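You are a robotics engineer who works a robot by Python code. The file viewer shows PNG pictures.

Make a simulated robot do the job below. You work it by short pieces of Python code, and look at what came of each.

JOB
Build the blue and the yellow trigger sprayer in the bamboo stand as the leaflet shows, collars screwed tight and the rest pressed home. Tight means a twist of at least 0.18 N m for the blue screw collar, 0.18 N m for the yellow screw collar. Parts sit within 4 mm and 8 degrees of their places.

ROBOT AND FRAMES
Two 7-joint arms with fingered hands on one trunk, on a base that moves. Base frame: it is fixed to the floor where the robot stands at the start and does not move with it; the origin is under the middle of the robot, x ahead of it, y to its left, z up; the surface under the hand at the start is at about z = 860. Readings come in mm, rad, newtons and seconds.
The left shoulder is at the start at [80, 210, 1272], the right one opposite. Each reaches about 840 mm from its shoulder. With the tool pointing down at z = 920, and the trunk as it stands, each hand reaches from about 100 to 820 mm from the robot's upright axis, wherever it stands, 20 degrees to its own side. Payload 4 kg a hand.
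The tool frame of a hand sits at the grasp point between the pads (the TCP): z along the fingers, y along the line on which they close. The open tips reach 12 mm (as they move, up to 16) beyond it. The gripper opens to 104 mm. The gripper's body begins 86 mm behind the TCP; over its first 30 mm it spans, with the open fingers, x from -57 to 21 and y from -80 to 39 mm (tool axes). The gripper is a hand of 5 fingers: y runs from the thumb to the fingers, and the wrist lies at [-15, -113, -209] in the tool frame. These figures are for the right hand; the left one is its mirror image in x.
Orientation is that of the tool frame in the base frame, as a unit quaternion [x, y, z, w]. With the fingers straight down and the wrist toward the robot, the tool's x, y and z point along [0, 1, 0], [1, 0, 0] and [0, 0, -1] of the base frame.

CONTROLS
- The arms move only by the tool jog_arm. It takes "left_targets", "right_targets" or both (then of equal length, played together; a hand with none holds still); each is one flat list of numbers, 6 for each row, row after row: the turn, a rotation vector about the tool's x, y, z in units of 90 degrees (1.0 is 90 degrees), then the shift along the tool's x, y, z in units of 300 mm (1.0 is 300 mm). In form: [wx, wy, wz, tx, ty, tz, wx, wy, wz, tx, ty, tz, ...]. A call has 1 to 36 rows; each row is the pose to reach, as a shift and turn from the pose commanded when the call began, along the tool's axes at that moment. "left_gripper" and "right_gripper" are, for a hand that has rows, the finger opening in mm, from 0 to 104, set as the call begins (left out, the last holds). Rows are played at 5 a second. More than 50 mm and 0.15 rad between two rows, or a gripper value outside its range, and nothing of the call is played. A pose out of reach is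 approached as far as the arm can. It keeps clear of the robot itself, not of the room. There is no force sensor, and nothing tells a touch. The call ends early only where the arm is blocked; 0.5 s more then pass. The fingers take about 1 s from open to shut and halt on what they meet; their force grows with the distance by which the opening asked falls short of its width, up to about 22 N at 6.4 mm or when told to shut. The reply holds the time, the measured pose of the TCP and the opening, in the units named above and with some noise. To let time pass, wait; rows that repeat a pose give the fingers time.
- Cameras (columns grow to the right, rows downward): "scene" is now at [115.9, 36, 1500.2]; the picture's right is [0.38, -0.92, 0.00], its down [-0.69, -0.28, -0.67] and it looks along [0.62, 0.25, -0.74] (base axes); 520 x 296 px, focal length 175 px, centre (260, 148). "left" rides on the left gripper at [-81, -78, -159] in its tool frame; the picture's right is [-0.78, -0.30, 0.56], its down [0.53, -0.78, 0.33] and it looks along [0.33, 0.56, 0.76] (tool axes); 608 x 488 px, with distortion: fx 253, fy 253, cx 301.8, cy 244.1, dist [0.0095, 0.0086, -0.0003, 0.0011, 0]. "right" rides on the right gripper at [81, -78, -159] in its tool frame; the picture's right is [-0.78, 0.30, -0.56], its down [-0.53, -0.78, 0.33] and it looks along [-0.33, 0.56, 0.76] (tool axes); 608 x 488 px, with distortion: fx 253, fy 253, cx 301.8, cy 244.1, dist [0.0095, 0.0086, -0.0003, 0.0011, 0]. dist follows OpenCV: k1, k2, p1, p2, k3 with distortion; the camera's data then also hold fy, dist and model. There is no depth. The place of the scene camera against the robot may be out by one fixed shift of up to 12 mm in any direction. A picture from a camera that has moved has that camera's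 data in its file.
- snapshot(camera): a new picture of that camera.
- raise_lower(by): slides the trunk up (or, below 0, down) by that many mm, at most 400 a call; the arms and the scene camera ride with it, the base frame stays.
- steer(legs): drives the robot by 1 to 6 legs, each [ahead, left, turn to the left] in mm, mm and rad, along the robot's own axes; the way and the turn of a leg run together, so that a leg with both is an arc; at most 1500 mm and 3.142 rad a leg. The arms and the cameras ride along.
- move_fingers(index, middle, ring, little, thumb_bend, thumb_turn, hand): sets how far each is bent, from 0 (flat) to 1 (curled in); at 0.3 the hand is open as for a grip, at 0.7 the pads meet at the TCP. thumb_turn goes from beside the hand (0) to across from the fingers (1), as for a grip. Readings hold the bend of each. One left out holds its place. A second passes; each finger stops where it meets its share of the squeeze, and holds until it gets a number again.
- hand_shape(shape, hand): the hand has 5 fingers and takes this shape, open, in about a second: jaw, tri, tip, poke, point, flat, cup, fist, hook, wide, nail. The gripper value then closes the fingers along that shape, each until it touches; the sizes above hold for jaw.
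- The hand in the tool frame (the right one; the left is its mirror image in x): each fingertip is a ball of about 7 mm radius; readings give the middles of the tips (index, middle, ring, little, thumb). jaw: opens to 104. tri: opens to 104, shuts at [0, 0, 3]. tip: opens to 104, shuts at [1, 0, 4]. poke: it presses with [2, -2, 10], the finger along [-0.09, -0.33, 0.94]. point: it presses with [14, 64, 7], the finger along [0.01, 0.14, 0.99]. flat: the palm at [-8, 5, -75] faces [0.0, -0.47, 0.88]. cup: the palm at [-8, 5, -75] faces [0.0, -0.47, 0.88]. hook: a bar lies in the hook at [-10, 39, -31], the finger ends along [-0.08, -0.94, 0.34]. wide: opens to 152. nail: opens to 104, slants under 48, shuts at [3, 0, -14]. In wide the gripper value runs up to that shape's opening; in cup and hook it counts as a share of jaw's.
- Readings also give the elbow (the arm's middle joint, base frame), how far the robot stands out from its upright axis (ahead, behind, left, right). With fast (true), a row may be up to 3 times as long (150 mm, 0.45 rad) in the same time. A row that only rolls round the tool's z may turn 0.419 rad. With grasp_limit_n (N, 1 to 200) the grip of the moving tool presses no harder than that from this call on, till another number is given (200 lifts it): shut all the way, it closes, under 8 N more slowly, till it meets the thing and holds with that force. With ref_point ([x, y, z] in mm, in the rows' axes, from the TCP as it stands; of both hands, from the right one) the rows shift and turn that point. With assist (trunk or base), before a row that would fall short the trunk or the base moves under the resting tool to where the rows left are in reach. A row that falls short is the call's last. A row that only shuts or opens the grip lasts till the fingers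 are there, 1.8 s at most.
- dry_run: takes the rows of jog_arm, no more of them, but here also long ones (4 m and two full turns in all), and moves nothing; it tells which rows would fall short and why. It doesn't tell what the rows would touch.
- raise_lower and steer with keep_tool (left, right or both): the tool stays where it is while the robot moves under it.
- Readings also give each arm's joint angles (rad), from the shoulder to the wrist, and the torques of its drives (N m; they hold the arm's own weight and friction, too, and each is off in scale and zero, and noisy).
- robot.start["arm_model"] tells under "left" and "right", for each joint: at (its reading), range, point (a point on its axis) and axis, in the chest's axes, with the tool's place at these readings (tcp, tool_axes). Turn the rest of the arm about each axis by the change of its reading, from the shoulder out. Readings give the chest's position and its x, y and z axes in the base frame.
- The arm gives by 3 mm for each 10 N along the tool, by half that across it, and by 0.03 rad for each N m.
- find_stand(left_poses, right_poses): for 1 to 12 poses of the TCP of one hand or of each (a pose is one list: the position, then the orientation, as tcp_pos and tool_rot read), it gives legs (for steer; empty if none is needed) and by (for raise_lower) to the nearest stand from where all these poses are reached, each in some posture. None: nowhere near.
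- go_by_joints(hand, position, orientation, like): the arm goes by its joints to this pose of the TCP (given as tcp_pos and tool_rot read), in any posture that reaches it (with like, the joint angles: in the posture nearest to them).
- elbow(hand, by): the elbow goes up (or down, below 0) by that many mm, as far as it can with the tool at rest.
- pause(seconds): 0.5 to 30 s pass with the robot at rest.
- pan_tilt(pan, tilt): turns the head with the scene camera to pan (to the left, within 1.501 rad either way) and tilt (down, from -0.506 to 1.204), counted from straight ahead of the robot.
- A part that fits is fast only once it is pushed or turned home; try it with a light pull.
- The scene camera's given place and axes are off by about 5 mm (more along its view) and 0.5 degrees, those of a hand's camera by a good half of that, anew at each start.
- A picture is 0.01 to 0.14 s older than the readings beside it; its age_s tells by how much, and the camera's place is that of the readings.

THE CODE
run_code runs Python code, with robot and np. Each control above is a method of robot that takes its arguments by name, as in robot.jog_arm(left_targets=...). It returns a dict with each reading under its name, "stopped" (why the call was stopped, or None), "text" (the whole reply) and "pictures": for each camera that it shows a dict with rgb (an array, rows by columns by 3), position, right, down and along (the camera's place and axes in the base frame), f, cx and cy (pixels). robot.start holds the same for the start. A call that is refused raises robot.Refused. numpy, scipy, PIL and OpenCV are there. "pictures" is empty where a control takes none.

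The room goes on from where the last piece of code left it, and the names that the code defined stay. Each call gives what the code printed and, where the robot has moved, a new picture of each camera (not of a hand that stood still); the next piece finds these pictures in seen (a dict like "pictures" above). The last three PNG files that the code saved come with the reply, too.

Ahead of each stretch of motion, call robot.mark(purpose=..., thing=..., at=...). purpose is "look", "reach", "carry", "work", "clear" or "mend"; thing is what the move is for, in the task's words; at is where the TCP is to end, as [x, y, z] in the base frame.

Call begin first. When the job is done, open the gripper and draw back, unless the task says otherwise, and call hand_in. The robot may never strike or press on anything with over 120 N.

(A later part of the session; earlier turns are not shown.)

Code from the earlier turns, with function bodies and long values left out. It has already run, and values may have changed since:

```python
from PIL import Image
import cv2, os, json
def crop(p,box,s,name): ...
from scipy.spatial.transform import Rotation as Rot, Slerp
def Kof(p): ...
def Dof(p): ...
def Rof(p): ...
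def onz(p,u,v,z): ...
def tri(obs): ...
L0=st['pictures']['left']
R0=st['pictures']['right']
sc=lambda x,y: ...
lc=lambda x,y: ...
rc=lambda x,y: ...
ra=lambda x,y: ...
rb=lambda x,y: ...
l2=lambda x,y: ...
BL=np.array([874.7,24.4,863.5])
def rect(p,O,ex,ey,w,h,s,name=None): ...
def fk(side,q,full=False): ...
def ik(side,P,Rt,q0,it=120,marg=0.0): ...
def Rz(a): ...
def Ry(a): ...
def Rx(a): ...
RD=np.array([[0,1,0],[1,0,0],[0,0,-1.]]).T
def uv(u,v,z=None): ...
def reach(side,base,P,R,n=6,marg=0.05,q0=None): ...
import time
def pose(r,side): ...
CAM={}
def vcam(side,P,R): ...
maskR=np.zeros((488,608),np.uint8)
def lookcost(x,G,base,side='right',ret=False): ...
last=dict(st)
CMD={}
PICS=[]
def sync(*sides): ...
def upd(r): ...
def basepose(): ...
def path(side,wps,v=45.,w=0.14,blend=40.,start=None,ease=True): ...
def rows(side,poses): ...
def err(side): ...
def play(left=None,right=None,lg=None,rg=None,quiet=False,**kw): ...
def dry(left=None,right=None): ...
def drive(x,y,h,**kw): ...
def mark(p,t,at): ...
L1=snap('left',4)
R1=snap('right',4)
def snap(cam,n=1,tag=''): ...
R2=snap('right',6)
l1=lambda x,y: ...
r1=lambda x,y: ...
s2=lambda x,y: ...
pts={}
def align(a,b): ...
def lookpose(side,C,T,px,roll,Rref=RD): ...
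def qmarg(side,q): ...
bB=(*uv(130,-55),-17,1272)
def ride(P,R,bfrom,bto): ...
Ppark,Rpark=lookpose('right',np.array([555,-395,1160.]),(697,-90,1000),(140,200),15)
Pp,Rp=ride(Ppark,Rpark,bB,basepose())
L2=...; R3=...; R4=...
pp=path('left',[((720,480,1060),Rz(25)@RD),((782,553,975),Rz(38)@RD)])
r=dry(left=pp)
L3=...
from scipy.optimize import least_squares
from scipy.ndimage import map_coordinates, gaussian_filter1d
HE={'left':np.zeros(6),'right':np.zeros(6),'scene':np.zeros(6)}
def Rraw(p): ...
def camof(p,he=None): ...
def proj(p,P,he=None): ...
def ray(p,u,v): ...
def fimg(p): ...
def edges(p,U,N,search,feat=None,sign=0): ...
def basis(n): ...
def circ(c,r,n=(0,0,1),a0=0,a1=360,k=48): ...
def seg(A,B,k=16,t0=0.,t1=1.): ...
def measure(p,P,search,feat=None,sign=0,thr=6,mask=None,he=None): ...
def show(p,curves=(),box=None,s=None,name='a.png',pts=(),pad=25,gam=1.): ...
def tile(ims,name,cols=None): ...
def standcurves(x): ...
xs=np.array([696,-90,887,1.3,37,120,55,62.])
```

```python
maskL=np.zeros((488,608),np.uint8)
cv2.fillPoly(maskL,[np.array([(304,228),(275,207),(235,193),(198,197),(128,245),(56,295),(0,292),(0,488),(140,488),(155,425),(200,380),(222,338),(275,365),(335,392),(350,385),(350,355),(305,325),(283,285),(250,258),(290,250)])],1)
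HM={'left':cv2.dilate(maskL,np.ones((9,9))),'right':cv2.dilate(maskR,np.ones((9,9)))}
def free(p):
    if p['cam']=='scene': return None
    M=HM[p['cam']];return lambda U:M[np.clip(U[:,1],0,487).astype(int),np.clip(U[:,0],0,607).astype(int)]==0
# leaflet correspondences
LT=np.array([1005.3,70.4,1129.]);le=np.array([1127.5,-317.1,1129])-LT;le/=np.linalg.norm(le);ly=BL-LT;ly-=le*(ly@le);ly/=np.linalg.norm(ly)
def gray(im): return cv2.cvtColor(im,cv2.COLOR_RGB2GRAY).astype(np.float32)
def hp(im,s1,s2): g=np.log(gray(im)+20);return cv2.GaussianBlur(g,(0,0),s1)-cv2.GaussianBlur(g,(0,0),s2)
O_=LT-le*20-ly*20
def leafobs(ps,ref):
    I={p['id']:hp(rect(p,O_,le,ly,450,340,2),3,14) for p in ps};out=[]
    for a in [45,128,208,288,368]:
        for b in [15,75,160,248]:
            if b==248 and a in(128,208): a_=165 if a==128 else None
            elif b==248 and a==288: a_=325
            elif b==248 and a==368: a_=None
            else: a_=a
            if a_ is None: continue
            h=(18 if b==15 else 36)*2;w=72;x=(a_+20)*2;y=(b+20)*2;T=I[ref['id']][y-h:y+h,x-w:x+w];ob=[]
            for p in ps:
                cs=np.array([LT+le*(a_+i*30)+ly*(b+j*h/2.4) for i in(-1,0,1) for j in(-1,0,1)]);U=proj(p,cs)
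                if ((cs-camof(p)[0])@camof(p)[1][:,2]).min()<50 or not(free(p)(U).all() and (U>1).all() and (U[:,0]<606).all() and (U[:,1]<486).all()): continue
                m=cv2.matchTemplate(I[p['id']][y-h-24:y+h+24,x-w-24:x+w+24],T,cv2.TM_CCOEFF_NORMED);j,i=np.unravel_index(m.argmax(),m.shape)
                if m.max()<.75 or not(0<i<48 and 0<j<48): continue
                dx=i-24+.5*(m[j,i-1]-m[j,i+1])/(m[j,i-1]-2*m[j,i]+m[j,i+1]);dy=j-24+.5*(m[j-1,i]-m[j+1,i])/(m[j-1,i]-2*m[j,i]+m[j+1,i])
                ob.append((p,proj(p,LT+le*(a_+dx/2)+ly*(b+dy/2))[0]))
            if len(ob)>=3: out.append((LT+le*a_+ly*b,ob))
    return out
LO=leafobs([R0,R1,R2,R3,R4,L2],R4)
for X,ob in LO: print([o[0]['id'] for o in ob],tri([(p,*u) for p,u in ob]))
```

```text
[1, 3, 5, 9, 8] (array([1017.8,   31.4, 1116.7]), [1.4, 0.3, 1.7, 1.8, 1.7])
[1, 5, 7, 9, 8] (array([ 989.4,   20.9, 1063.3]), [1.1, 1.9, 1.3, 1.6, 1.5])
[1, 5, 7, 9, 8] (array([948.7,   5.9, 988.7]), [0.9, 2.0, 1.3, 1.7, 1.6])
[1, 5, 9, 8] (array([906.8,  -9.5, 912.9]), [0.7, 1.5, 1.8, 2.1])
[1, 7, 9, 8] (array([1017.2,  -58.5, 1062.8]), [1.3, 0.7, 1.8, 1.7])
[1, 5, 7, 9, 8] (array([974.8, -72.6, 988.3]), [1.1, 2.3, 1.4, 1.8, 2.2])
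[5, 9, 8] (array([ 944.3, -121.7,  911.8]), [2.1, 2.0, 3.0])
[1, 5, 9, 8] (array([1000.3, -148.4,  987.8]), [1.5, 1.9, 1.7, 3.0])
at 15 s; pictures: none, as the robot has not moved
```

```python
np.set_printoptions(precision=2)
# features: name -> (params, curvefun, pics)
FE={}
FE['stand']=[np.array([696.5,-90,888,1.3,36,120,55,62.]),standcurves,[R0,R1,R3,R4,L2,L0]]
cf=lambda x:[circ(x[:3],x[3])]
FE['ycol']=[np.r_[pts['ycollar'],6.5],cf,[R0,R1,L0,L1,L2]]
FE['bcol']=[np.r_[pts['bcollar'],6.5],cf,[R0,R1,L1,L3]]
FE['g1']=[np.r_[pts['gask1'],13.5],cf,[R0,R1,L1,L3]]
FE['yboot']=[np.array([575.3,338.9,905,33]),cf,[L0,L1]]
FE['bboot']=[np.array([787,556,905,35.]),cf,[L3,L1]]
def BA(FE,LO,searches=(4,3,2,1.5),cams=('left','right'),perpic=0.,prior=(.3,2.5),names=None):
    names=names or list(FE)
    for sr in searches:
        obs=[]
        for n in names:
            x,f,ps=FE[n]
            for p in ps:
                for ci,c in enumerate(f(x)):
                    E,N,ok=measure(p,c,sr,mask=free(p))
                    if ok.sum()>3: obs.append((n,ci,p,E[ok],N[ok],ok))
        pl=sorted({o[2]['id'] for o in obs}|{o[0]['id'] for X,ob in LO for o in ob})
        x0=np.concatenate([HE[c] for c in cams]+[FE[n][0] for n in names]+[X for X,_ in LO]+([np.zeros(6*len(pl))] if perpic else []))
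        def unpack(v):
            he=dict(HE);k=0
            for c in cams: he[c]=v[k:k+6];k+=6
            xs={}
            for n in names: xs[n]=v[k:k+len(FE[n][0])];k+=len(FE[n][0])
            Xs=v[k:k+3*len(LO)].reshape(-1,3);k+=3*len(LO)
            return he,xs,Xs,(dict(zip(pl,v[k:].reshape(-1,6))) if perpic else None)
        def resid(v,det=False):
            he,xs,Xs,pp=unpack(v);C={n:FE[n][1](xs[n]) for n in names};r=[];D=[]
            H=lambda p:he if pp is None else {p['cam']:he[p['cam']]+pp[p['id']]}
            for n,ci,p,E,N,ok in obs:
                d=((proj(p,C[n][ci][ok],H(p))-E)*N).sum(1);r.append(d*.5);D.append((n,p['id'],d))
            for X,(_,ob) in zip(Xs,LO):
                for p,u in ob: d=proj(p,X,H(p))[0]-u;r.append(d);D.append(('leaf',p['id'],d))
            if det: return D
            for c in cams: r.append(np.r_[he[c][:3]/prior[0],he[c][3:]/prior[1]]*.15)
            if pp is not None:
                for i in pl: r.append(np.r_[pp[i][:3]/(.1*perpic),pp[i][3:]/perpic]*.15)
            return np.concatenate(r)
        s=least_squares(resid,x0,loss='soft_l1',f_scale=.2,max_nfev=12)
        he,xs,Xs,pp=unpack(s.x)
        for c in cams: HE[c]=he[c].copy()
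        for n in names: FE[n][0]=xs[n].copy()
        for i,X in enumerate(Xs): LO[i]=(X.copy(),LO[i][1])
    D=resid(s.x,True);agg={}
    for n,i,d in D: agg.setdefault((n,i),[]).append(d)
    print({k:round(float(np.median(abs(np.concatenate(v)))),2) for k,v in agg.items()})
    for c in cams: print(c,HE[c])
    for n in names: print(n,FE[n][0])
    if pp: 
        for i in pl: print(i,pp[i])
t0=time.time();BA(FE,LO,names=['stand','ycol','bcol','g1']);print(time.time()-t0)
tile([show(p,FE[n][1](FE[n][0]),s=6,name=None,pad=8) for n in ['ycol','bcol','g1'] for p in FE[n][2]],'a.png',5)
```

```text
{('stand', 1): 0.11, ('stand', 3): 0.24, ('stand', 7): 0.14, ('stand', 9): 0.48, ('stand', 8): 0.21, ('stand', 0): 0.33, ('ycol', 1): 0.13, ('ycol', 3): 0.1, ('ycol', 0): 0.16, ('ycol', 2): 0.11, ('ycol', 8): 0.15, ('bcol', 1): 0.13, ('bcol', 3): 0.18, ('bcol', 2): 0.23, ('bcol', 10): 0.19, ('g1', 1): 0.15, ('g1', 3): 0.23, ('g1', 2): 0.24, ('g1', 10): 0.13, ('leaf', 1): 0.06, ('leaf', 3): 0.11, ('leaf', 5): 0.05, ('leaf', 9): 1.04, ('leaf', 8): 0.05, ('leaf', 7): 0.23}
left [-0.13 -0.01  0.3   1.74  1.02 -4.11]
right [ 0.32  0.13 -0.06 -1.37  5.31 -0.98]
stand [695.04 -90.92 888.27   1.52  36.06 119.92  54.8   62.2 ]
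ycol [710.44 316.64 886.84   6.46]
bcol [830.55 431.86 887.92   6.71]
g1 [784.86 402.98 874.75  13.47]
11.602963209152222
at 15 s; pictures: none, as the robot has not moved
```

```python
R5=snap('right',4)
P,R=R5['right_pose'];print(R.T@(R5['position']-P),R5['position']-R4['position'],R5['along']*1000-R4['along']*1000)
FE['stand'][2]=[R0,R1,R3,R5,L2,L0]
LO=leafobs([R0,R1,R2,R3,R5,L2],R5)
BA(FE,LO,names=['stand','ycol','bcol','g1'],searches=(2,1.5))
BA(FE,LO,names=['stand','ycol','bcol','g1'],searches=(1.5,),perpic=.4)
```

```text
[  82.59  -76.8  -156.96] [0.5 0.3 0.1] [-0.3 -0.3 -0.4]
{('stand', 1): 0.12, ('stand', 3): 0.23, ('stand', 7): 0.15, ('stand', 11): 0.48, ('stand', 8): 0.21, ('stand', 0): 0.35, ('ycol', 1): 0.12, ('ycol', 3): 0.1, ('ycol', 0): 0.15, ('ycol', 2): 0.12, ('ycol', 8): 0.13, ('bcol', 1): 0.13, ('bcol', 3): 0.19, ('bcol', 2): 0.22, ('bcol', 10): 0.19, ('g1', 1): 0.14, ('g1', 3): 0.18, ('g1', 2): 0.21, ('g1', 10): 0.13, ('leaf', 1): 0.06, ('leaf', 3): 0.11, ('leaf', 5): 0.05, ('leaf', 11): 1.0, ('leaf', 8): 0.05, ('leaf', 7): 0.2}
left [-0.13 -0.02  0.31  1.77  0.98 -4.01]
right [ 0.32  0.11 -0.06 -1.3   5.3  -0.84]
stand [695.1  -90.81 888.26   1.53  36.03 119.96  54.81  62.21]
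ycol [710.45 316.7  886.87   6.46]
bcol [830.55 431.92 887.97   6.71]
g1 [784.9  403.11 874.81  13.47]
{('stand', 1): 0.08, ('stand', 3): 0.11, ('stand', 7): 0.12, ('stand', 11): 0.08, ('stand', 8): 0.09, ('stand', 0): 0.09, ('ycol', 1): 0.07, ('ycol', 3): 0.1, ('ycol', 0): 0.14, ('ycol', 2): 0.11, ('ycol', 8): 0.1, ('bcol', 1): 0.13, ('bcol', 3): 0.15, ('bcol', 2): 0.17, ('bcol', 10): 0.15, ('g1', 1): 0.15, ('g1', 3): 0.12, ('g1', 2): 0.12, ('g1', 10): 0.12, ('leaf', 1): 0.03, ('leaf', 3): 0.07, ('leaf', 5): 0.02, ('leaf', 11): 0.03, ('leaf', 8): 0.03, ('leaf', 7): 0.04}
left [-0.17  0.15  0.19  0.36  0.85 -3.38]
right [ 0.14 -0.02 -0.25 -0.07  2.89 -0.73]
stand [695.93 -90.52 888.6    1.68  36.04 119.85  54.84  62.08]
ycol [710.32 316.85 887.3    6.46]
bcol [830.63 432.3  887.45   6.66]
g1 [784.89 403.38 874.58  13.5 ]
0 [-0.    0.   -0.07 -0.16  0.02 -0.09]
1 [-0.   -0.    0.02  0.04 -0.19 -0.16]
2 [ 0.01  0.03 -0.01  0.15 -0.2  -0.07]
3 [-0.01  0.   -0.    0.01  0.07  0.03]
5 [ 0.   -0.01 -0.   -0.03 -0.03  0.09]
7 [-0.05 -0.02 -0.01 -0.79  0.57  0.81]
8 [-0.01 -0.05  0.06 -0.23  0.05  0.2 ]
10 [-0.    0.01  0.01  0.22  0.14 -0.08]
11 [ 0.09  0.03  0.    1.24 -0.36 -0.77]
at 15 s; pictures: none, as the robot has not moved
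```

```python
import copy
for p in PICS:
    if p['cam']=='scene': continue
    P,R=p[p['cam']+'_pose'];c,Rc=CAM[p['cam']]
    print(p['id'],p['cam'],R.T@(p['position']-P),np.degrees(Rot.from_matrix(Rc.T@R.T@Rraw(p)).as_rotvec()),'world',p['position']-(P+R@np.array([81 if p['cam']=='right' else -81,-78,-159])))
def fromtcp(p):
    q={k:v for k,v in p.items() if k!='_R'};P,R=p[p['cam']+'_pose'];c,Rc=CAM[p['cam']];Rw=R@Rc
    q.update(position=P+R@c,right=Rw[:,0],down=Rw[:,1],along=Rw[:,2]);return q
ALT={p['id']:fromtcp(p) for p in PICS if p['cam']!='scene'}
FE2={n:[v[0].copy(),v[1],[ALT[p['id']] for p in v[2]]] for n,v in FE.items()}
LO2=[(X.copy(),[(ALT[p['id']],u) for p,u in ob]) for X,ob in LO]
HEs=copy.deepcopy(HE)
BA(FE2,LO2,names=['stand','ycol','bcol','g1'],searches=(3,1.5))
BA(FE2,LO2,names=['stand','ycol','bcol','g1'],searches=(1.5,),perpic=.4)
HE2=copy.deepcopy(HE);HE.update(HEs)
```

```text
0 left [ -81.43  -77.41 -159.48] [0. 0. 0.] world [ 0.59 -0.44  0.48]
1 right [  79.65  -77.1  -159.63] [-0.  0.  0.] world [ 0.9  -1.35  0.63]
2 left [ -81.73  -76.91 -158.58] [-0.    0.03  0.08] world [ 1.23 -0.47 -0.42]
3 right [  80.22  -77.12 -159.26] [0.05 0.02 0.03] world [ 1.04 -0.56  0.26]
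5 right [  79.96  -76.92 -158.41] [-0.15  0.09 -0.05] world [1.43 0.6  0.45]
7 right [  81.86  -77.56 -160.62] [-0.01  0.18 -0.  ] world [ 0.6  -0.29  1.76]
8 left [ -81.65  -76.95 -159.83] [ 0.14  0.02 -0.14] world [ 0.83 -0.93  0.83]
9 right [  82.55  -76.69 -156.98] [-0.12  0.03 -0.11] world [ 1.11  2.63 -0.18]
10 left [ -82.33  -76.74 -160.4 ] [ 0.21 -0.13 -0.08] world [ 1.81 -0.27  1.4 ]
11 right [  82.59  -76.8  -156.96] [-0.09  0.12  0.13] world [ 0.99  2.67 -0.18]
{('stand', 1): 0.1, ('stand', 3): 0.18, ('stand', 7): 0.21, ('stand', 11): 0.17, ('stand', 8): 0.17, ('stand', 0): 0.22, ('ycol', 1): 0.12, ('ycol', 3): 0.09, ('ycol', 0): 0.14, ('ycol', 2): 0.36, ('ycol', 8): 0.08, ('bcol', 1): 0.15, ('bcol', 3): 0.18, ('bcol', 2): 0.27, ('bcol', 10): 0.16, ('g1', 1): 0.23, ('g1', 3): 0.19, ('g1', 2): 0.42, ('g1', 10): 0.36, ('leaf', 1): 0.14, ('leaf', 3): 0.06, ('leaf', 5): 0.04, ('leaf', 11): 0.15, ('leaf', 8): 0.4, ('leaf', 7): 0.07}
left [-0.47  0.19  0.37 -0.25 -2.89 -3.11]
right [ 0.13  0.08 -0.05 -2.89  3.25 -0.41]
stand [694.72 -89.4  887.41   1.55  36.01 119.68  54.81  61.99]
ycol [709.79 317.15 887.41   6.43]
bcol [831.02 432.84 886.46   6.69]
g1 [785.17 403.89 873.08  13.89]
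{('stand', 1): 0.08, ('stand', 3): 0.13, ('stand', 7): 0.13, ('stand', 11): 0.08, ('stand', 8): 0.09, ('stand', 0): 0.08, ('ycol', 1): 0.07, ('ycol', 3): 0.09, ('ycol', 0): 0.16, ('ycol', 2): 0.13, ('ycol', 8): 0.09, ('bcol', 1): 0.13, ('bcol', 3): 0.14, ('bcol', 2): 0.19, ('bcol', 10): 0.14, ('g1', 1): 0.19, ('g1', 3): 0.16, ('g1', 2): 0.2, ('g1', 10): 0.27, ('leaf', 1): 0.02, ('leaf', 3): 0.02, ('leaf', 5): 0.03, ('leaf', 11): 0.02, ('leaf', 8): 0.03, ('leaf', 7): 0.03}
left [-0.14  0.19  0.11  1.32  1.24 -1.79]
right [ 0.09  0.05 -0.28 -2.34  2.57  0.18]
stand [695.38 -90.06 887.25   1.72  36.01 119.8   54.8   62.07]
ycol [709.43 316.74 886.16   6.43]
bcol [829.65 432.16 885.72   6.65]
g1 [784.17 403.37 872.33  13.72]
0 [-0.03 -0.02 -0.01 -0.14  0.29  0.12]
1 [-0.01 -0.01  0.01  0.36  0.08 -0.35]
2 [-0.06  0.09  0.01  0.42  0.24  0.14]
3 [ 0.03 -0.02 -0.02 -0.09  0.2   0.19]
5 [ 0.02 -0.   -0.02 -0.07 -0.31  0.14]
7 [-0.02  0.02 -0.02 -0.1   0.67 -0.47]
8 [ 0.06 -0.05 -0.02 -0.38 -0.13 -0.28]
10 [ 0.03  0.01  0.01  0.15 -0.41 -0.04]
11 [-0.01  0.02  0.08 -0.1  -0.5   0.44]
at 15 s; pictures: none, as the robot has not moved
```

```python
NOM={'left':np.array([-81.7,-77.,-159.5]),'right':np.array([80.8,-77.1,-159.])}
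def blend(p,wp,wr):
    q={k:v for k,v in p.items() if k!='_R'};P,R=p[p['cam']+'_pose'];c,Rc=CAM[p['cam']]
    Rw=Rot.from_matrix([R@Rc,Rraw(p)]).mean(weights=[wr+1e-9,1-wr+1e-9]).as_matrix()
    q.update(position=wp*(P+Rw@Rc.T@NOM[p['cam']])+(1-wp)*p['position'],right=Rw[:,0],down=Rw[:,1],along=Rw[:,2]);return q
for wp,wr in [(1,0),(.6,.3)]:
    ALT={p['id']:blend(p,wp,wr) for p in PICS if p['cam']!='scene'}
    FE2={n:[v[0].copy(),v[1],[ALT[p['id']] for p in v[2]]] for n,v in FE.items()}
    LO2=[(X.copy(),[(ALT[p['id']],u) for p,u in ob]) for X,ob in LO]
    print(wp,wr);BA(FE2,LO2,names=['stand','ycol','bcol','g1'],searches=(2.5,1.5))
```

```text
1 0
{('stand', 1): 0.13, ('stand', 3): 0.15, ('stand', 7): 0.14, ('stand', 11): 0.14, ('stand', 8): 0.17, ('stand', 0): 0.22, ('ycol', 1): 0.07, ('ycol', 3): 0.13, ('ycol', 0): 0.11, ('ycol', 2): 0.12, ('ycol', 8): 0.11, ('bcol', 1): 0.1, ('bcol', 3): 0.18, ('bcol', 2): 0.25, ('bcol', 10): 0.16, ('g1', 1): 0.17, ('g1', 3): 0.24, ('g1', 2): 0.29, ('g1', 10): 0.17, ('leaf', 1): 0.08, ('leaf', 3): 0.2, ('leaf', 5): 0.05, ('leaf', 11): 0.13, ('leaf', 8): 0.13, ('leaf', 7): 0.09}
left [-0.31  0.08  0.34  1.01  0.38 -3.55]
right [ 0.18  0.05 -0.12 -1.42  4.59 -1.1 ]
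stand [694.56 -90.06 886.79   1.56  36.08 120.04  54.93  62.17]
ycol [709.17 317.42 886.7    6.46]
bcol [828.93 432.19 887.67   6.64]
g1 [783.45 403.48 874.45  13.51]
0.6 0.3
{('stand', 1): 0.09, ('stand', 3): 0.16, ('stand', 7): 0.13, ('stand', 11): 0.17, ('stand', 8): 0.17, ('stand', 0): 0.21, ('ycol', 1): 0.09, ('ycol', 3): 0.08, ('ycol', 0): 0.09, ('ycol', 2): 0.17, ('ycol', 8): 0.14, ('bcol', 1): 0.13, ('bcol', 3): 0.17, ('bcol', 2): 0.23, ('bcol', 10): 0.16, ('g1', 1): 0.15, ('g1', 3): 0.13, ('g1', 2): 0.33, ('g1', 10): 0.14, ('leaf', 1): 0.09, ('leaf', 3): 0.08, ('leaf', 5): 0.03, ('leaf', 11): 0.27, ('leaf', 8): 0.1, ('leaf', 7): 0.13}
left [-0.29  0.06  0.34  0.85 -0.39 -3.49]
right [ 0.24  0.05 -0.08 -1.19  4.41 -0.56]
stand [695.03 -89.9  887.73   1.53  36.02 119.83  54.81  62.11]
ycol [710.06 317.17 887.16   6.46]
bcol [830.23 432.44 887.67   6.67]
g1 [784.58 403.58 874.57  13.52]
at 15 s; pictures: none, as the robot has not moved
```

```python
def fixp(p):
    if p['cam']=='scene' or 'raw' in p: return p
    q=blend(p,.85,.15);p['raw']={k:p[k] for k in('position','right','down','along')};p.pop('_R',None)
    for k in p['raw']: p[k]=q[k]
    return p
for p in PICS: fixp(p)
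_snap=snap
def snap(cam,n=3,tag=''): return fixp(_snap(cam,n,tag))
BA(FE,LO,names=['stand','ycol','bcol','g1'],searches=(2,1.5))
def frame(p,c,ax):
    ax=np.array(ax,float);ax/=np.linalg.norm(ax);d=camof(p)[0]-np.array(c,float);d-=ax*(d@ax);D=np.linalg.norm(d);a=d/D
    return a,np.cross(ax,a),ax,D
def arc(p,c,r,ax=(0,0,1),a0=-180,a1=180,k=None):
    a,b,ax,D=frame(p,c,ax);t=np.radians(np.linspace(a0,a1,k or max(6,int(abs(a1-a0)/7))))
    return np.array(c,float)+r*(np.outer(np.cos(t),a)+np.outer(np.sin(t),b))   # 0 = toward the camera
def sides(p,c,r,h0,h1,ax=(0,0,1),k=10):
    a,b,ax,D=frame(p,c,ax);t=np.arccos(min(1,r/D));c=np.array(c,float)
    return [seg(c+ax*h0+r*(np.cos(t)*a+s*np.sin(t)*b),c+ax*h1+r*(np.cos(t)*a+s*np.sin(t)*b),k) for s in(1,-1)]
def fit(x0,f,ps,searches=(4,2.5,1.5),sig=None,feat=None,thr=5,masks=None,name='a.png',s=None,cols=None,gam=1.,pad=10):
    x0=np.array(x0,float);x=x0.copy();sig=np.full(len(x),30.) if sig is None else np.array(sig,float)
    for sr in searches:
        obs=[]
        for k,p in enumerate(ps):
            m=masks[k] if masks is not None else free(p)
            obs.append([measure(p,c,sr,feat=feat,thr=thr,mask=m) for c in f(x,p)])
        def rs(v,pr=True):
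            r=[((proj(p,c[ok])-E[ok])*N[ok]).sum(1) for p,ob in zip(ps,obs) for c,(E,N,ok) in zip(f(v,p),ob) if ok.any()]
            return np.concatenate(r+([(v-x0)/sig*.7] if pr else []))
        so=least_squares(rs,x,loss='cauchy',f_scale=.35 if sr<2.6 else .8,x_scale=np.minimum(sig,1));x=so.x
    r=rs(x,False);sd=np.sqrt(np.diag(np.linalg.pinv(so.jac.T@so.jac)))*.7
    print('fit',x,'sd',sd,'med',round(float(np.median(abs(r))),2),'n',len(r))
    if name:
        ims=[]
        for p,ob in zip(ps,obs):
            C=f(x,p);A=np.vstack([proj(p,c) for c in C]);ext=max(np.ptp(A[:,0]),np.ptp(A[:,1]))+2*pad
            ims.append(show(p,C,name=None,pad=pad,s=s or int(np.clip((900 if len(ps)==1 else 640 if len(ps)<5 else 450)/ext,1,14)),pts=[E[ok] for E,N,ok in ob],gam=gam))
        tile(ims,name,cols or (len(ps) if len(ps)<3 else 2 if len(ps)<5 else 3))
    return x
def bootc(x,p):
    cx,cy,zt,r,h=x;c=np.array([cx,cy,zt])
    return [arc(p,c,r,a0=95,a1=265),arc(p,c-[0,0,h],r,a0=-70,a1=70)]+sides(p,c,r,-h+3,-3)
chroma=lambda A:(A[...,2]-A[...,0])/(A.sum(-1)+30)*300
xb=fit([783,555,904,35.3,40],bootc,[L3,L1,R5],feat=chroma)
xy=fit([571,338,904,35.3,40],bootc,[L0,L1,L2],feat=chroma,name='b.png')
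```

```text
{('stand', 1): 0.12, ('stand', 3): 0.16, ('stand', 7): 0.16, ('stand', 11): 0.15, ('stand', 8): 0.16, ('stand', 0): 0.23, ('ycol', 1): 0.07, ('ycol', 3): 0.09, ('ycol', 0): 0.11, ('ycol', 2): 0.16, ('ycol', 8): 0.11, ('bcol', 1): 0.1, ('bcol', 3): 0.17, ('bcol', 2): 0.26, ('bcol', 10): 0.17, ('g1', 1): 0.14, ('g1', 3): 0.18, ('g1', 2): 0.29, ('g1', 10): 0.14, ('leaf', 1): 0.08, ('leaf', 3): 0.14, ('leaf', 5): 0.04, ('leaf', 11): 0.17, ('leaf', 8): 0.13, ('leaf', 7): 0.1}
left [-0.31  0.06  0.35  1.07 -0.04 -3.55]
right [ 0.2   0.06 -0.09 -1.43  4.5  -0.89]
stand [694.7  -89.94 887.19   1.54  36.04 119.94  54.85  62.12]
ycol [709.53 317.3  886.97   6.48]
bcol [829.54 432.23 887.69   6.64]
g1 [783.91 403.44 874.77  13.43]
fit [783.94 556.01 903.58  35.02  34.91] sd [0.22 0.43 0.55 0.23 0.9 ] med 0.25 n 137
fit [569.02 338.49 906.99  33.3   33.61] sd [0.62 0.37 1.61 0.43 1.86] med 0.21 n 122
at 15 s; pictures: a.png, b.png
```

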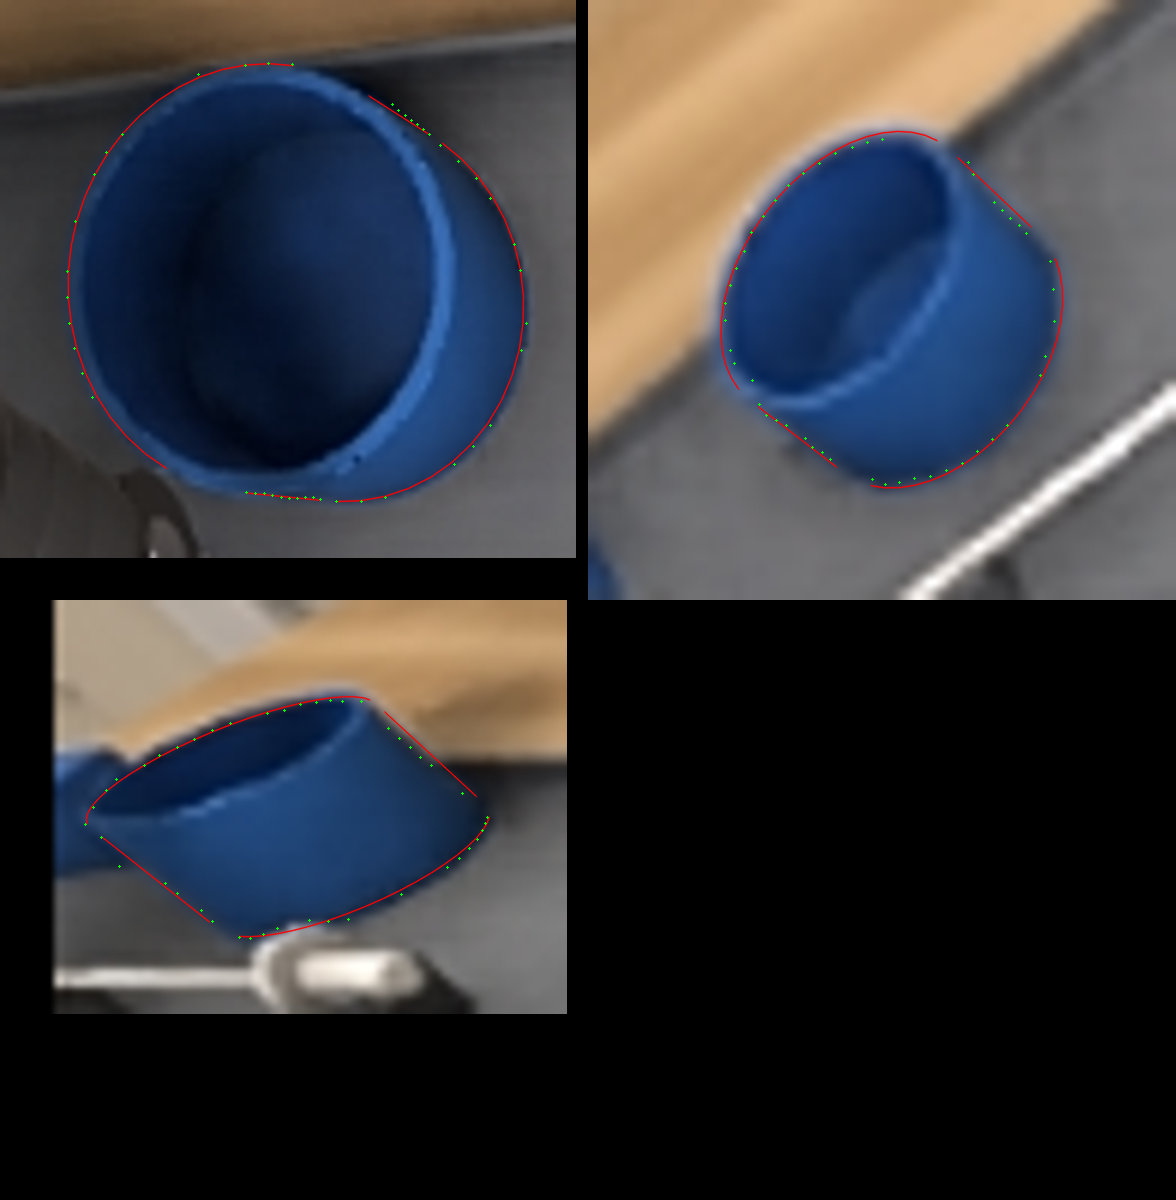

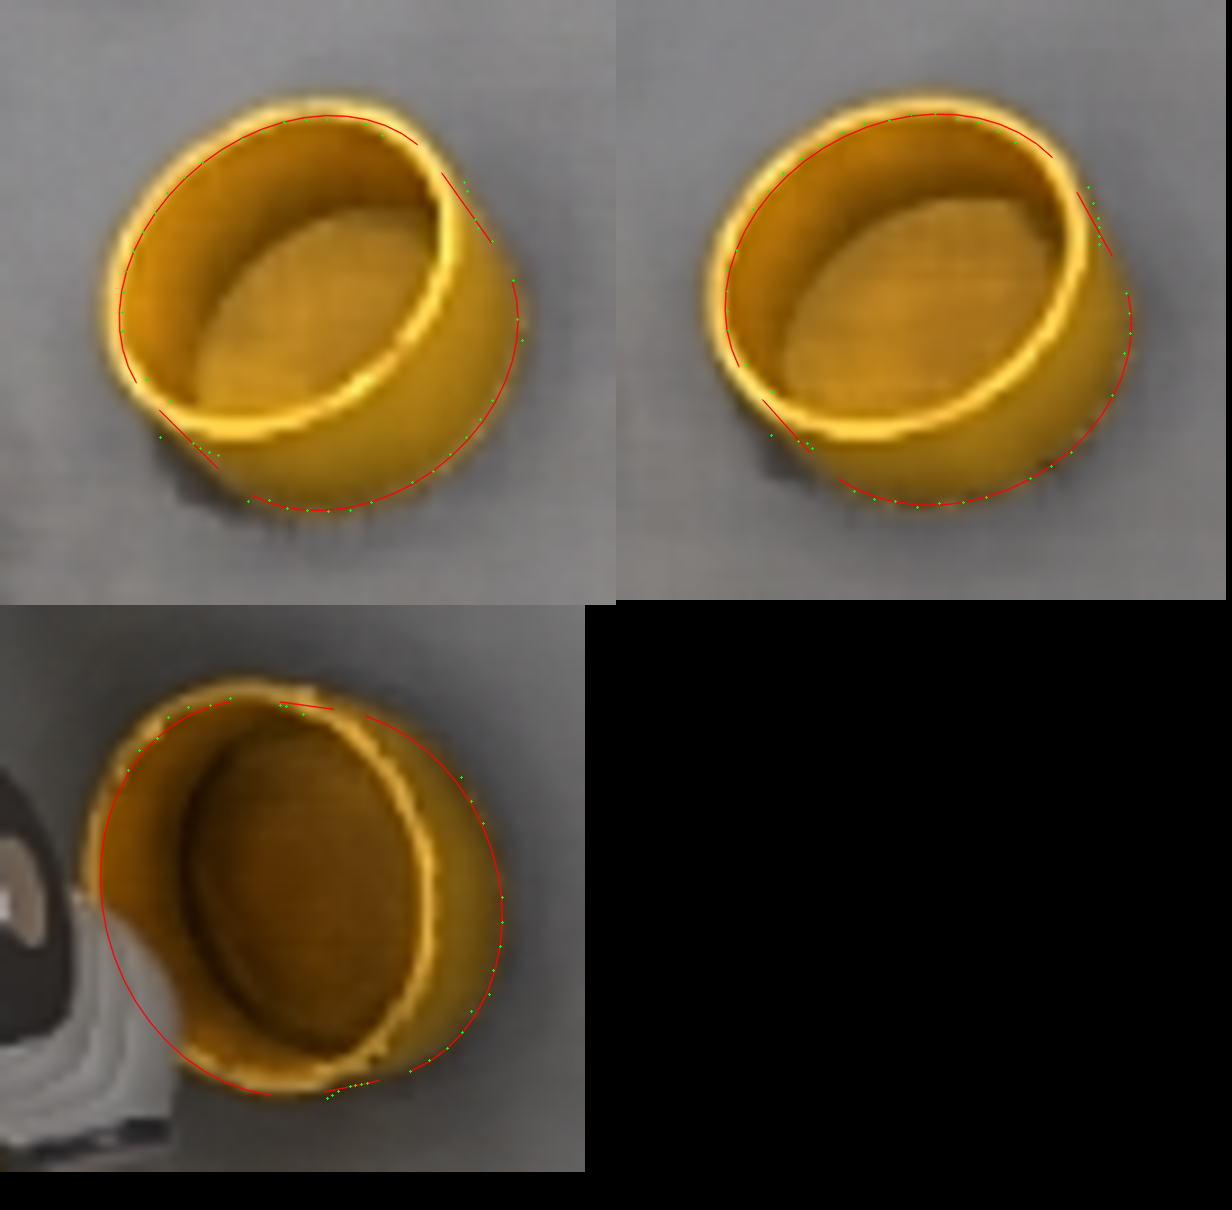

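```python
lin=lambda A:(A[...,2]-A[...,0])
xb=fit([784,556,904,35.6,38],bootc,[L3,L1,R5],feat=lin,searches=(2,1.5),name=None)
xy=fit([571,338,904,35.6,38],bootc,[L0,L1,L2],feat=lin,searches=(2,1.5),name='b.png')
H1=np.array([694.7,-89.94,887.2])+Rz(1.54)@[0,62,0];H2=np.array([694.7,-89.94,887.2])-Rz(1.54)@[0,62,0];print(H1,H2)
fit([16,36],lambda x,p:[arc(p,H1-[0,0,x[0]],x[1],a0=115,a1=245),arc(p,H2-[0,0,x[0]],x[1],a0=115,a1=245)],[R5,L2,R0,R3],sig=[10,.3]);
```

```text
fit [783.42 555.02 906.39  34.53  38.16] sd [0.25 0.38 0.57 0.26 0.77] med 0.17 n 114
fit [571.85 339.15 907.04  34.69  37.28] sd [0.45 0.3  1.06 0.27 1.5 ] med 0.15 n 123
[693.03 -27.96 887.2 ] [ 696.37 -151.92  887.2 ]
fit [18.59 35.55] sd [0.54 0.35] med 0.2 n 124
at 15 s; pictures: b.png, a.png
```

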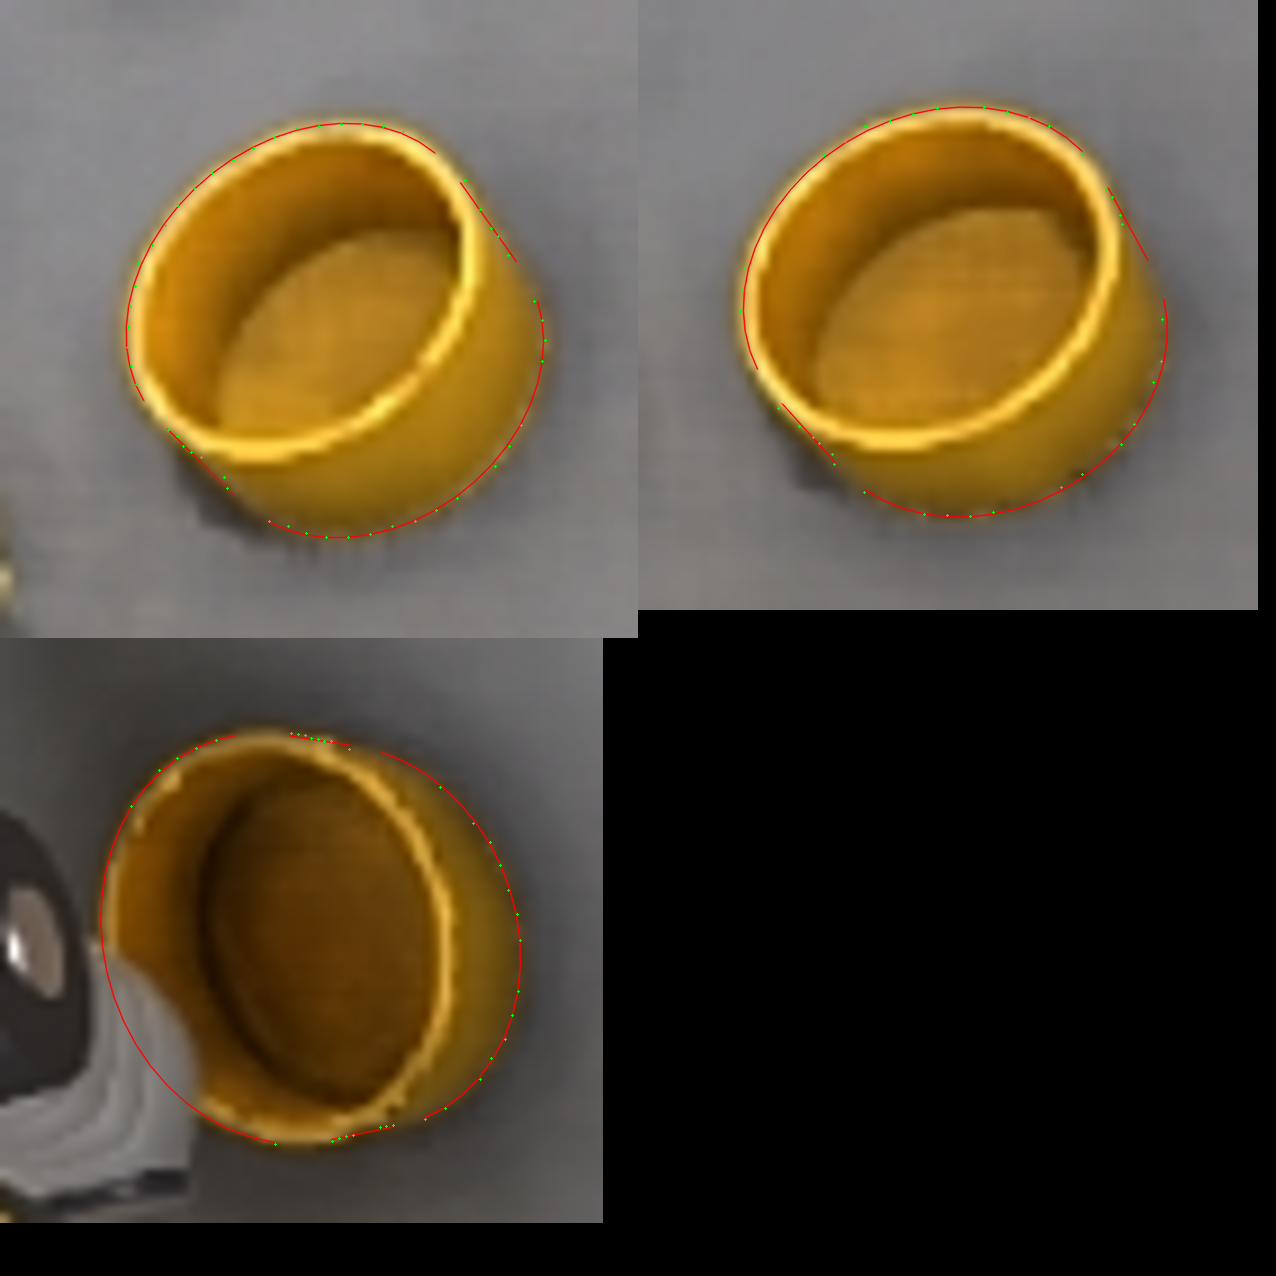

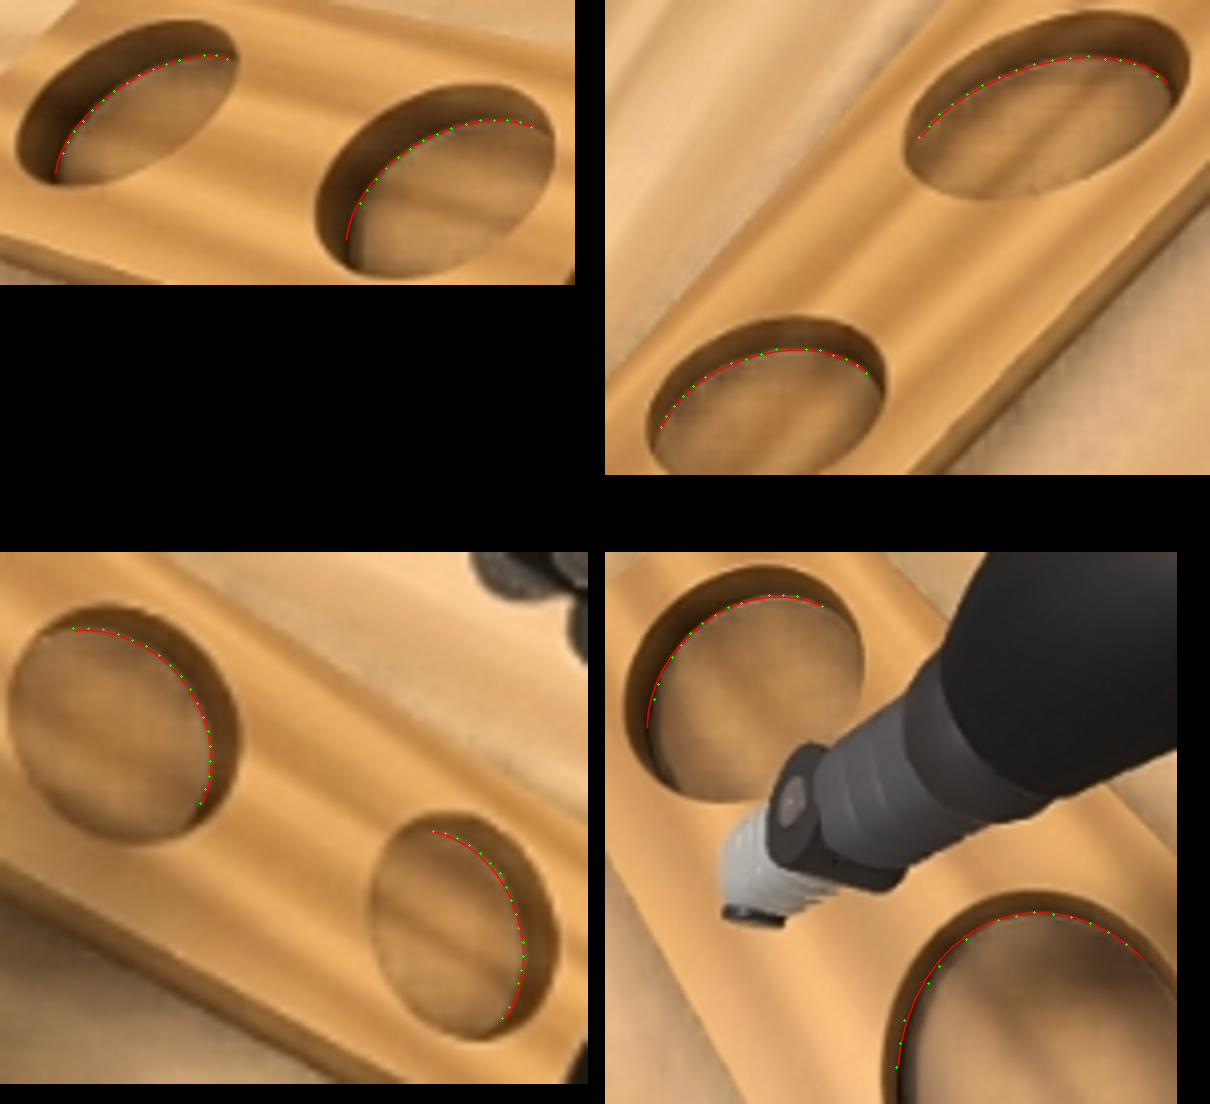

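```python
np.set_printoptions(precision=1)
def hold(side,n=1): return [CMD[side]]*n
def grip(side,w,n=1,**kw):
    r=play(**{side:hold(side,n),side[0]+'g':w},**kw);print('tips',last[side+'_fingertips']);return r
mark('reach','blue boot',(783.4,555,905))
r=play(left=path('left',[((783.4,555,935),Rz(38)@RD),((783.4,555,905),None,20)],blend=10))
print(r['pictures'].keys())
L4=snap('left')
grip('left',0)
L5=snap('left')
tile([show(p,box=(220,180,420,400),s=3,name=None) for p in (L4,L5)],'a.png')
```

```text
left at [784.2 554.8 906. ] err [ 0.8 -0.2  1. ] [-0.2 -0.1 -0.1] open 96.7
dict_keys([])
left at [783.8 554.6 905.6] err [ 0.4 -0.4  0.6] [-0.3 -0.  -0.1] open 65.0
tips [[-9.3, 25.3, 4.2], [9.0, 25.0, 4.1], [24.4, -7.5, -56.2], [35.8, -8.1, -62.2], [-0.2, -55.4, 3.3]]
at 20 s; pictures: scene, left, a.png
```

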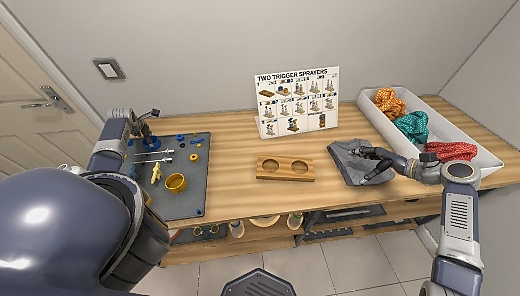

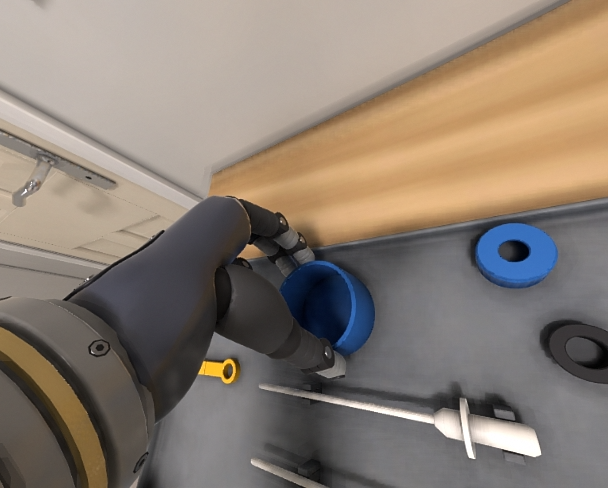

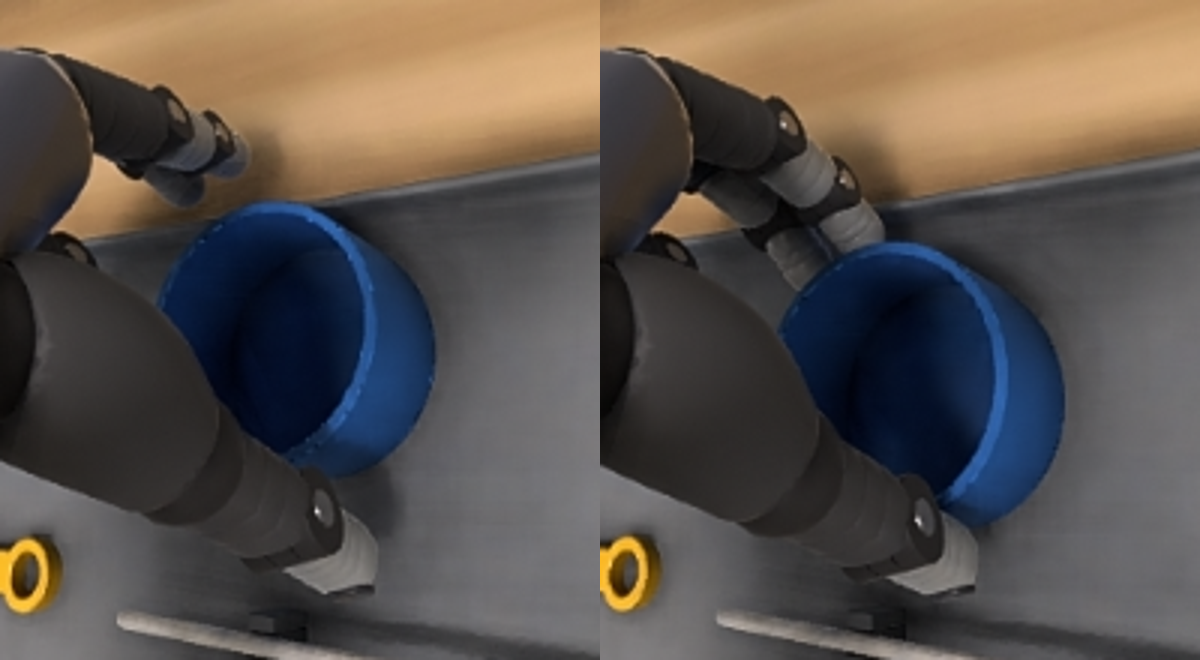

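```python
print(last['text'])
np.set_printoptions(precision=2)
def axv(a,b): v=np.array([np.tan(np.radians(a)),np.tan(np.radians(b)),1]);return v/np.linalg.norm(v)
def bootc2(x,p):
    c=np.array(x[:3]);ax=axv(x[3],x[4]);r,h,ri=x[5:8]
    return [arc(p,c,r,ax,95,265),arc(p,c-ax*h,r,ax,-70,70),arc(p,c,ri,ax,-100,100)]+sides(p,c,r,-h+3,-3,ax)
x4=fit([783.4,555,906.4,0,0,34.8,39,32],bootc2,[L4,L3],feat=lin,sig=[5,5,5,.1,.1,2,3,2],name=None,searches=(2,1.5))
x5=fit(np.r_[x4[:3]-15*np.array([.788,.616,0]),x4[3:]],bootc2,[L5],feat=lin,sig=[5,5,1,3,3,.01,.01,.01])
```

```text
t: 19.6
left_tcp_pos: [783.8, 554.6, 905.6]
left_tool_rot: [0.439, 0.899, -0.002, 0.001]
left_opening: 65.0
left_shape: tri
left_bend: [0.56, 0.56, 0.95, 0.97, 0.33, 0.98]
left_fingertips: [[-9.3, 25.3, 4.2], [9.0, 25.0, 4.1], [24.4, -7.5, -56.2], [35.8, -8.1, -62.2], [-0.2, -55.4, 3.3]]
left_joint angles: [-1.848, -1.084, 2.149, 0.679, 0.672, -0.88, 0.281]
left_joint torques: [-0.25, -16.24, 2.52, 5.12, -0.2, 0.79, -0.12]
left_elbow: [404.5, 383.1, 1120.4]
right_tcp_pos: [637.8, -326.8, 997.1]
right_tool_rot: [0.612, 0.685, 0.288, -0.271]
right_opening: 103.6
right_shape: jaw
right_bend: [0.3, 0.3, 0.3, 0.3, 0.3, 0.97]
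right_fingertips: [[5.2, 57.3, 3.4], [-10.8, 59.0, 4.1], [-28.0, 58.9, -0.4], [-42.7, 56.8, -19.2], [-0.1, -58.4, 1.4]]
right_joint angles: [0.604, 0.695, -0.524, 1.218, 1.29, -1.408, -0.162]
right_joint torques: [0.76, 13.05, 1.84, 7.43, 0.57, 0.53, -0.1]
right_elbow: [261.8, -394.8, 1030.1]
left joints allow a turn about the tool's z of: [0.349, -0.175]
trunk travel left (down, up): [-646.0, 194.0]
robot x, y, heading: [142.4, -23.9, -0.287]
stands out: [647.0, 270.0, 801.0, 395.0]
chest position: [145.9, -25.8, 1270.9]
chest axes: [[0.9577, -0.2879, -0.0025], [0.2879, 0.9577, -0.0011], [0.0027, 0.0003, 1.0]]
head pan, tilt: [0.391, 0.836]
fit [783.72 554.74 906.5    0.     0.    34.62  37.75  31.6 ] sd [0.22 1.13 2.05 0.1  0.1  0.39 1.43 0.4 ] med 0.2 n 82
fit [773.82 544.47 906.19   0.64  -0.16  34.62  37.75  31.6 ] sd [0.27 0.45 0.96 0.65 0.42 0.01 0.01 0.01] med 0.11 n 40
at 20 s; pictures: a.png
```

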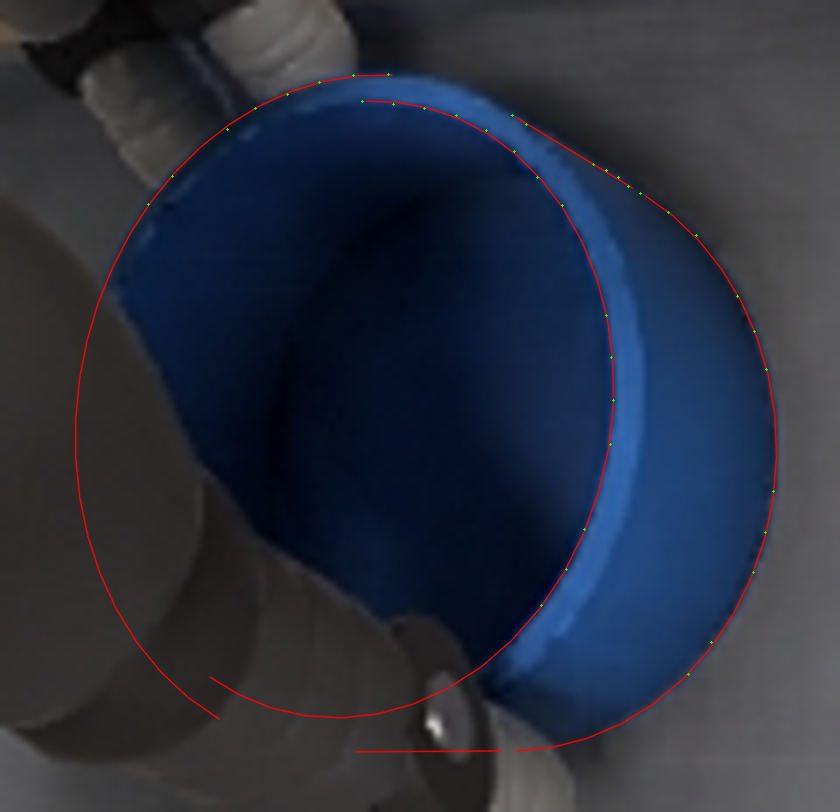

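```python
def intool(p,X,side='left'):
    P,R=p[side+'_pose'];return R.T@(np.array(X,float)-P)
def go(side,wps,g=None,check=True,**kw):
    pk={k:kw.pop(k) for k in('v','w','blend','ease') if k in kw}
    pp=path(side,wps,**pk)
    if check:
        p=pp if len(pp)<=36 else [pp[i] for i in np.linspace(0,len(pp)-1,36).round().astype(int)]
        r=robot.dry_run(**{side+'_targets':rows(side,p)})
        if 'every row is in reach' not in r['text']: print(r['text']);raise RuntimeError('not in reach')
    r=play(**{side:pp,side[0]+'g':g},**kw)
    if r['stopped']: raise RuntimeError('stopped')
    return r
off=intool(L5,x5[:3]);print(off)
off[0]=-.8
Rt=Rz(-15)@RD
T=np.array([H1[0],H1[1],887.2+40+8])-Rt@off
mark('carry','blue boot',T-[0,0,26])
go('left',[((783,554,950),None,30),((760,470,990),Rz(30)@RD),((T[0],T[1]+40,985),Rt),(T+[0,0,25],None),(T,None,25)],blend=25)
L6=snap('left');R6=snap('right')
print(last['left_fingertips'],last['left_joint angles'])
tile([show(L6,box=(220,180,420,400),s=4,name=None),show(R6,box=(90,150,250,300),s=5,name=None)],'a.png')
```

```text
[ -1.86 -14.1   -0.55]
left hand would fall short: row 12, 13, 14, 15, 16, 17 (row 12: joint 1, 2 at its end (1 is at the shoulder); short by 34.0 mm and 0.052 rad; another posture of the arm reaches the last pose; with assist the robot looks for a place from which the rows are in reach)
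left fingertips at the last pose, as now bent (base frame): [[729.0, -47.0, 932.0], [733.0, -29.0, 932.0], [707.0, -6.0, 992.0], [708.0, 5.0, 998.0], [654.0, -17.0, 933.0]]
Traceback (most recent call last):
  File "code30", line 19, in <module>
    go('left',[((783,554,950),None,30),((760,470,990),Rz(30)@RD),((T[0],T[1]+40,985),Rt),(T+[0,0,25],None),(T,None,25)],blend=25)
    ~~^^^^^^^^^^^^^^^^^^^^^^^^^^^^^^^^^^^^^^^^^^^^^^^^^^^^^^^^^^^^^^^^^^^^^^^^^^^^^^^^^^^^^^^^^^^^^^^^^^^^^^^^^^^^^^^^^^^^^^^^^^^
  File "code30", line 10, in go
    if 'every row is in reach' not in r['text']: print(r['text']);raise RuntimeError('not in reach')
                                                                  ^^^^^^^^^^^^^^^^^^^^^^^^^^^^^^^^^^
RuntimeError: not in reach
at 20 s; pictures: scene
```

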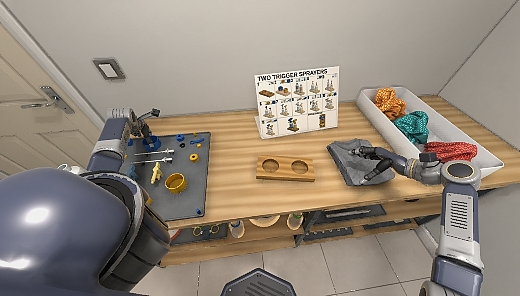

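```python
def toworld(Pc,Rc=None,base=None):
    x,y,h,cz=base or basepose();Rb=Rz(h);P=(Pc+np.array([5,2.6,0]))@Rb.T+np.array([x,y,cz]);return P if Rc is None else (P,Rb@Rc)
def simj(side,q0,q1,n=9):
    for t in np.linspace(0,1,n):
        q=np.array(q0)*(1-t)+np.array(q1)*t;p,R,pts,_=fk(side,q,True);P,R=toworld(p,R);print(round(t,2),P,'tilt',round(np.degrees(np.arccos(-R[2,2]))),'elbow',toworld(pts[3]))
np.set_printoptions(precision=2)
b=basepose()
qa=reach('left',b,(640,300,1080),Rz(15)@RD,q0=last['left_joint angles'],marg=0);print(qa)
for s in ([0,1.2,-.65,1.5,.3,-1.8,.7],[0.3,0.8,-.6,1.5,.3,-1.8,.7],[0.3,1.2,-1.,1.5,.7,-1.8,.3]):
    qb=reach('left',b,(690,-10,1040),Rz(-15)@RD,q0=s);print(qb)
simj('left',qa,qb)
```

```text
[-1.54 -0.97  2.1   2.05  0.77 -1.71  0.51]
[ 0.48  0.71 -0.74  1.86  0.28 -1.75  0.45]
[ 0.45  0.7  -0.7   1.86  0.26 -1.76  0.43]
[ 0.66  0.87 -1.02  1.86  0.46 -1.68  0.64]
0.0 [ 640.  300. 1080.] tilt 0 elbow [ 325.42  393.74 1093.93]
0.12 [559.36 268.39 949.12] tilt 21 elbow [ 257.48  355.33 1048.27]
0.25 [496.34 175.73 877.58] tilt 38 elbow [ 218.96  294.29 1012.14]
0.38 [478.04  60.09 869.19] tilt 49 elbow [216.82 226.57 986.43]
0.5 [501.61 -38.11 908.97] tilt 53 elbow [250.21 169.4  972.61]
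0.62 [547.07 -96.27 969.57] tilt 49 elbow [310.36 138.02 972.63]
0.75 [ 597.03 -110.85 1022.03] tilt 38 elbow [381.67 142.25 988.38]
0.88 [ 645.56  -83.73 1046.63] tilt 21 elbow [ 444.79  183.2  1020.86]
1.0 [ 689.99  -10.   1040.  ] tilt 0 elbow [ 481.6  251.9 1069.5]
at 20 s; pictures: none, as the robot has not moved
```

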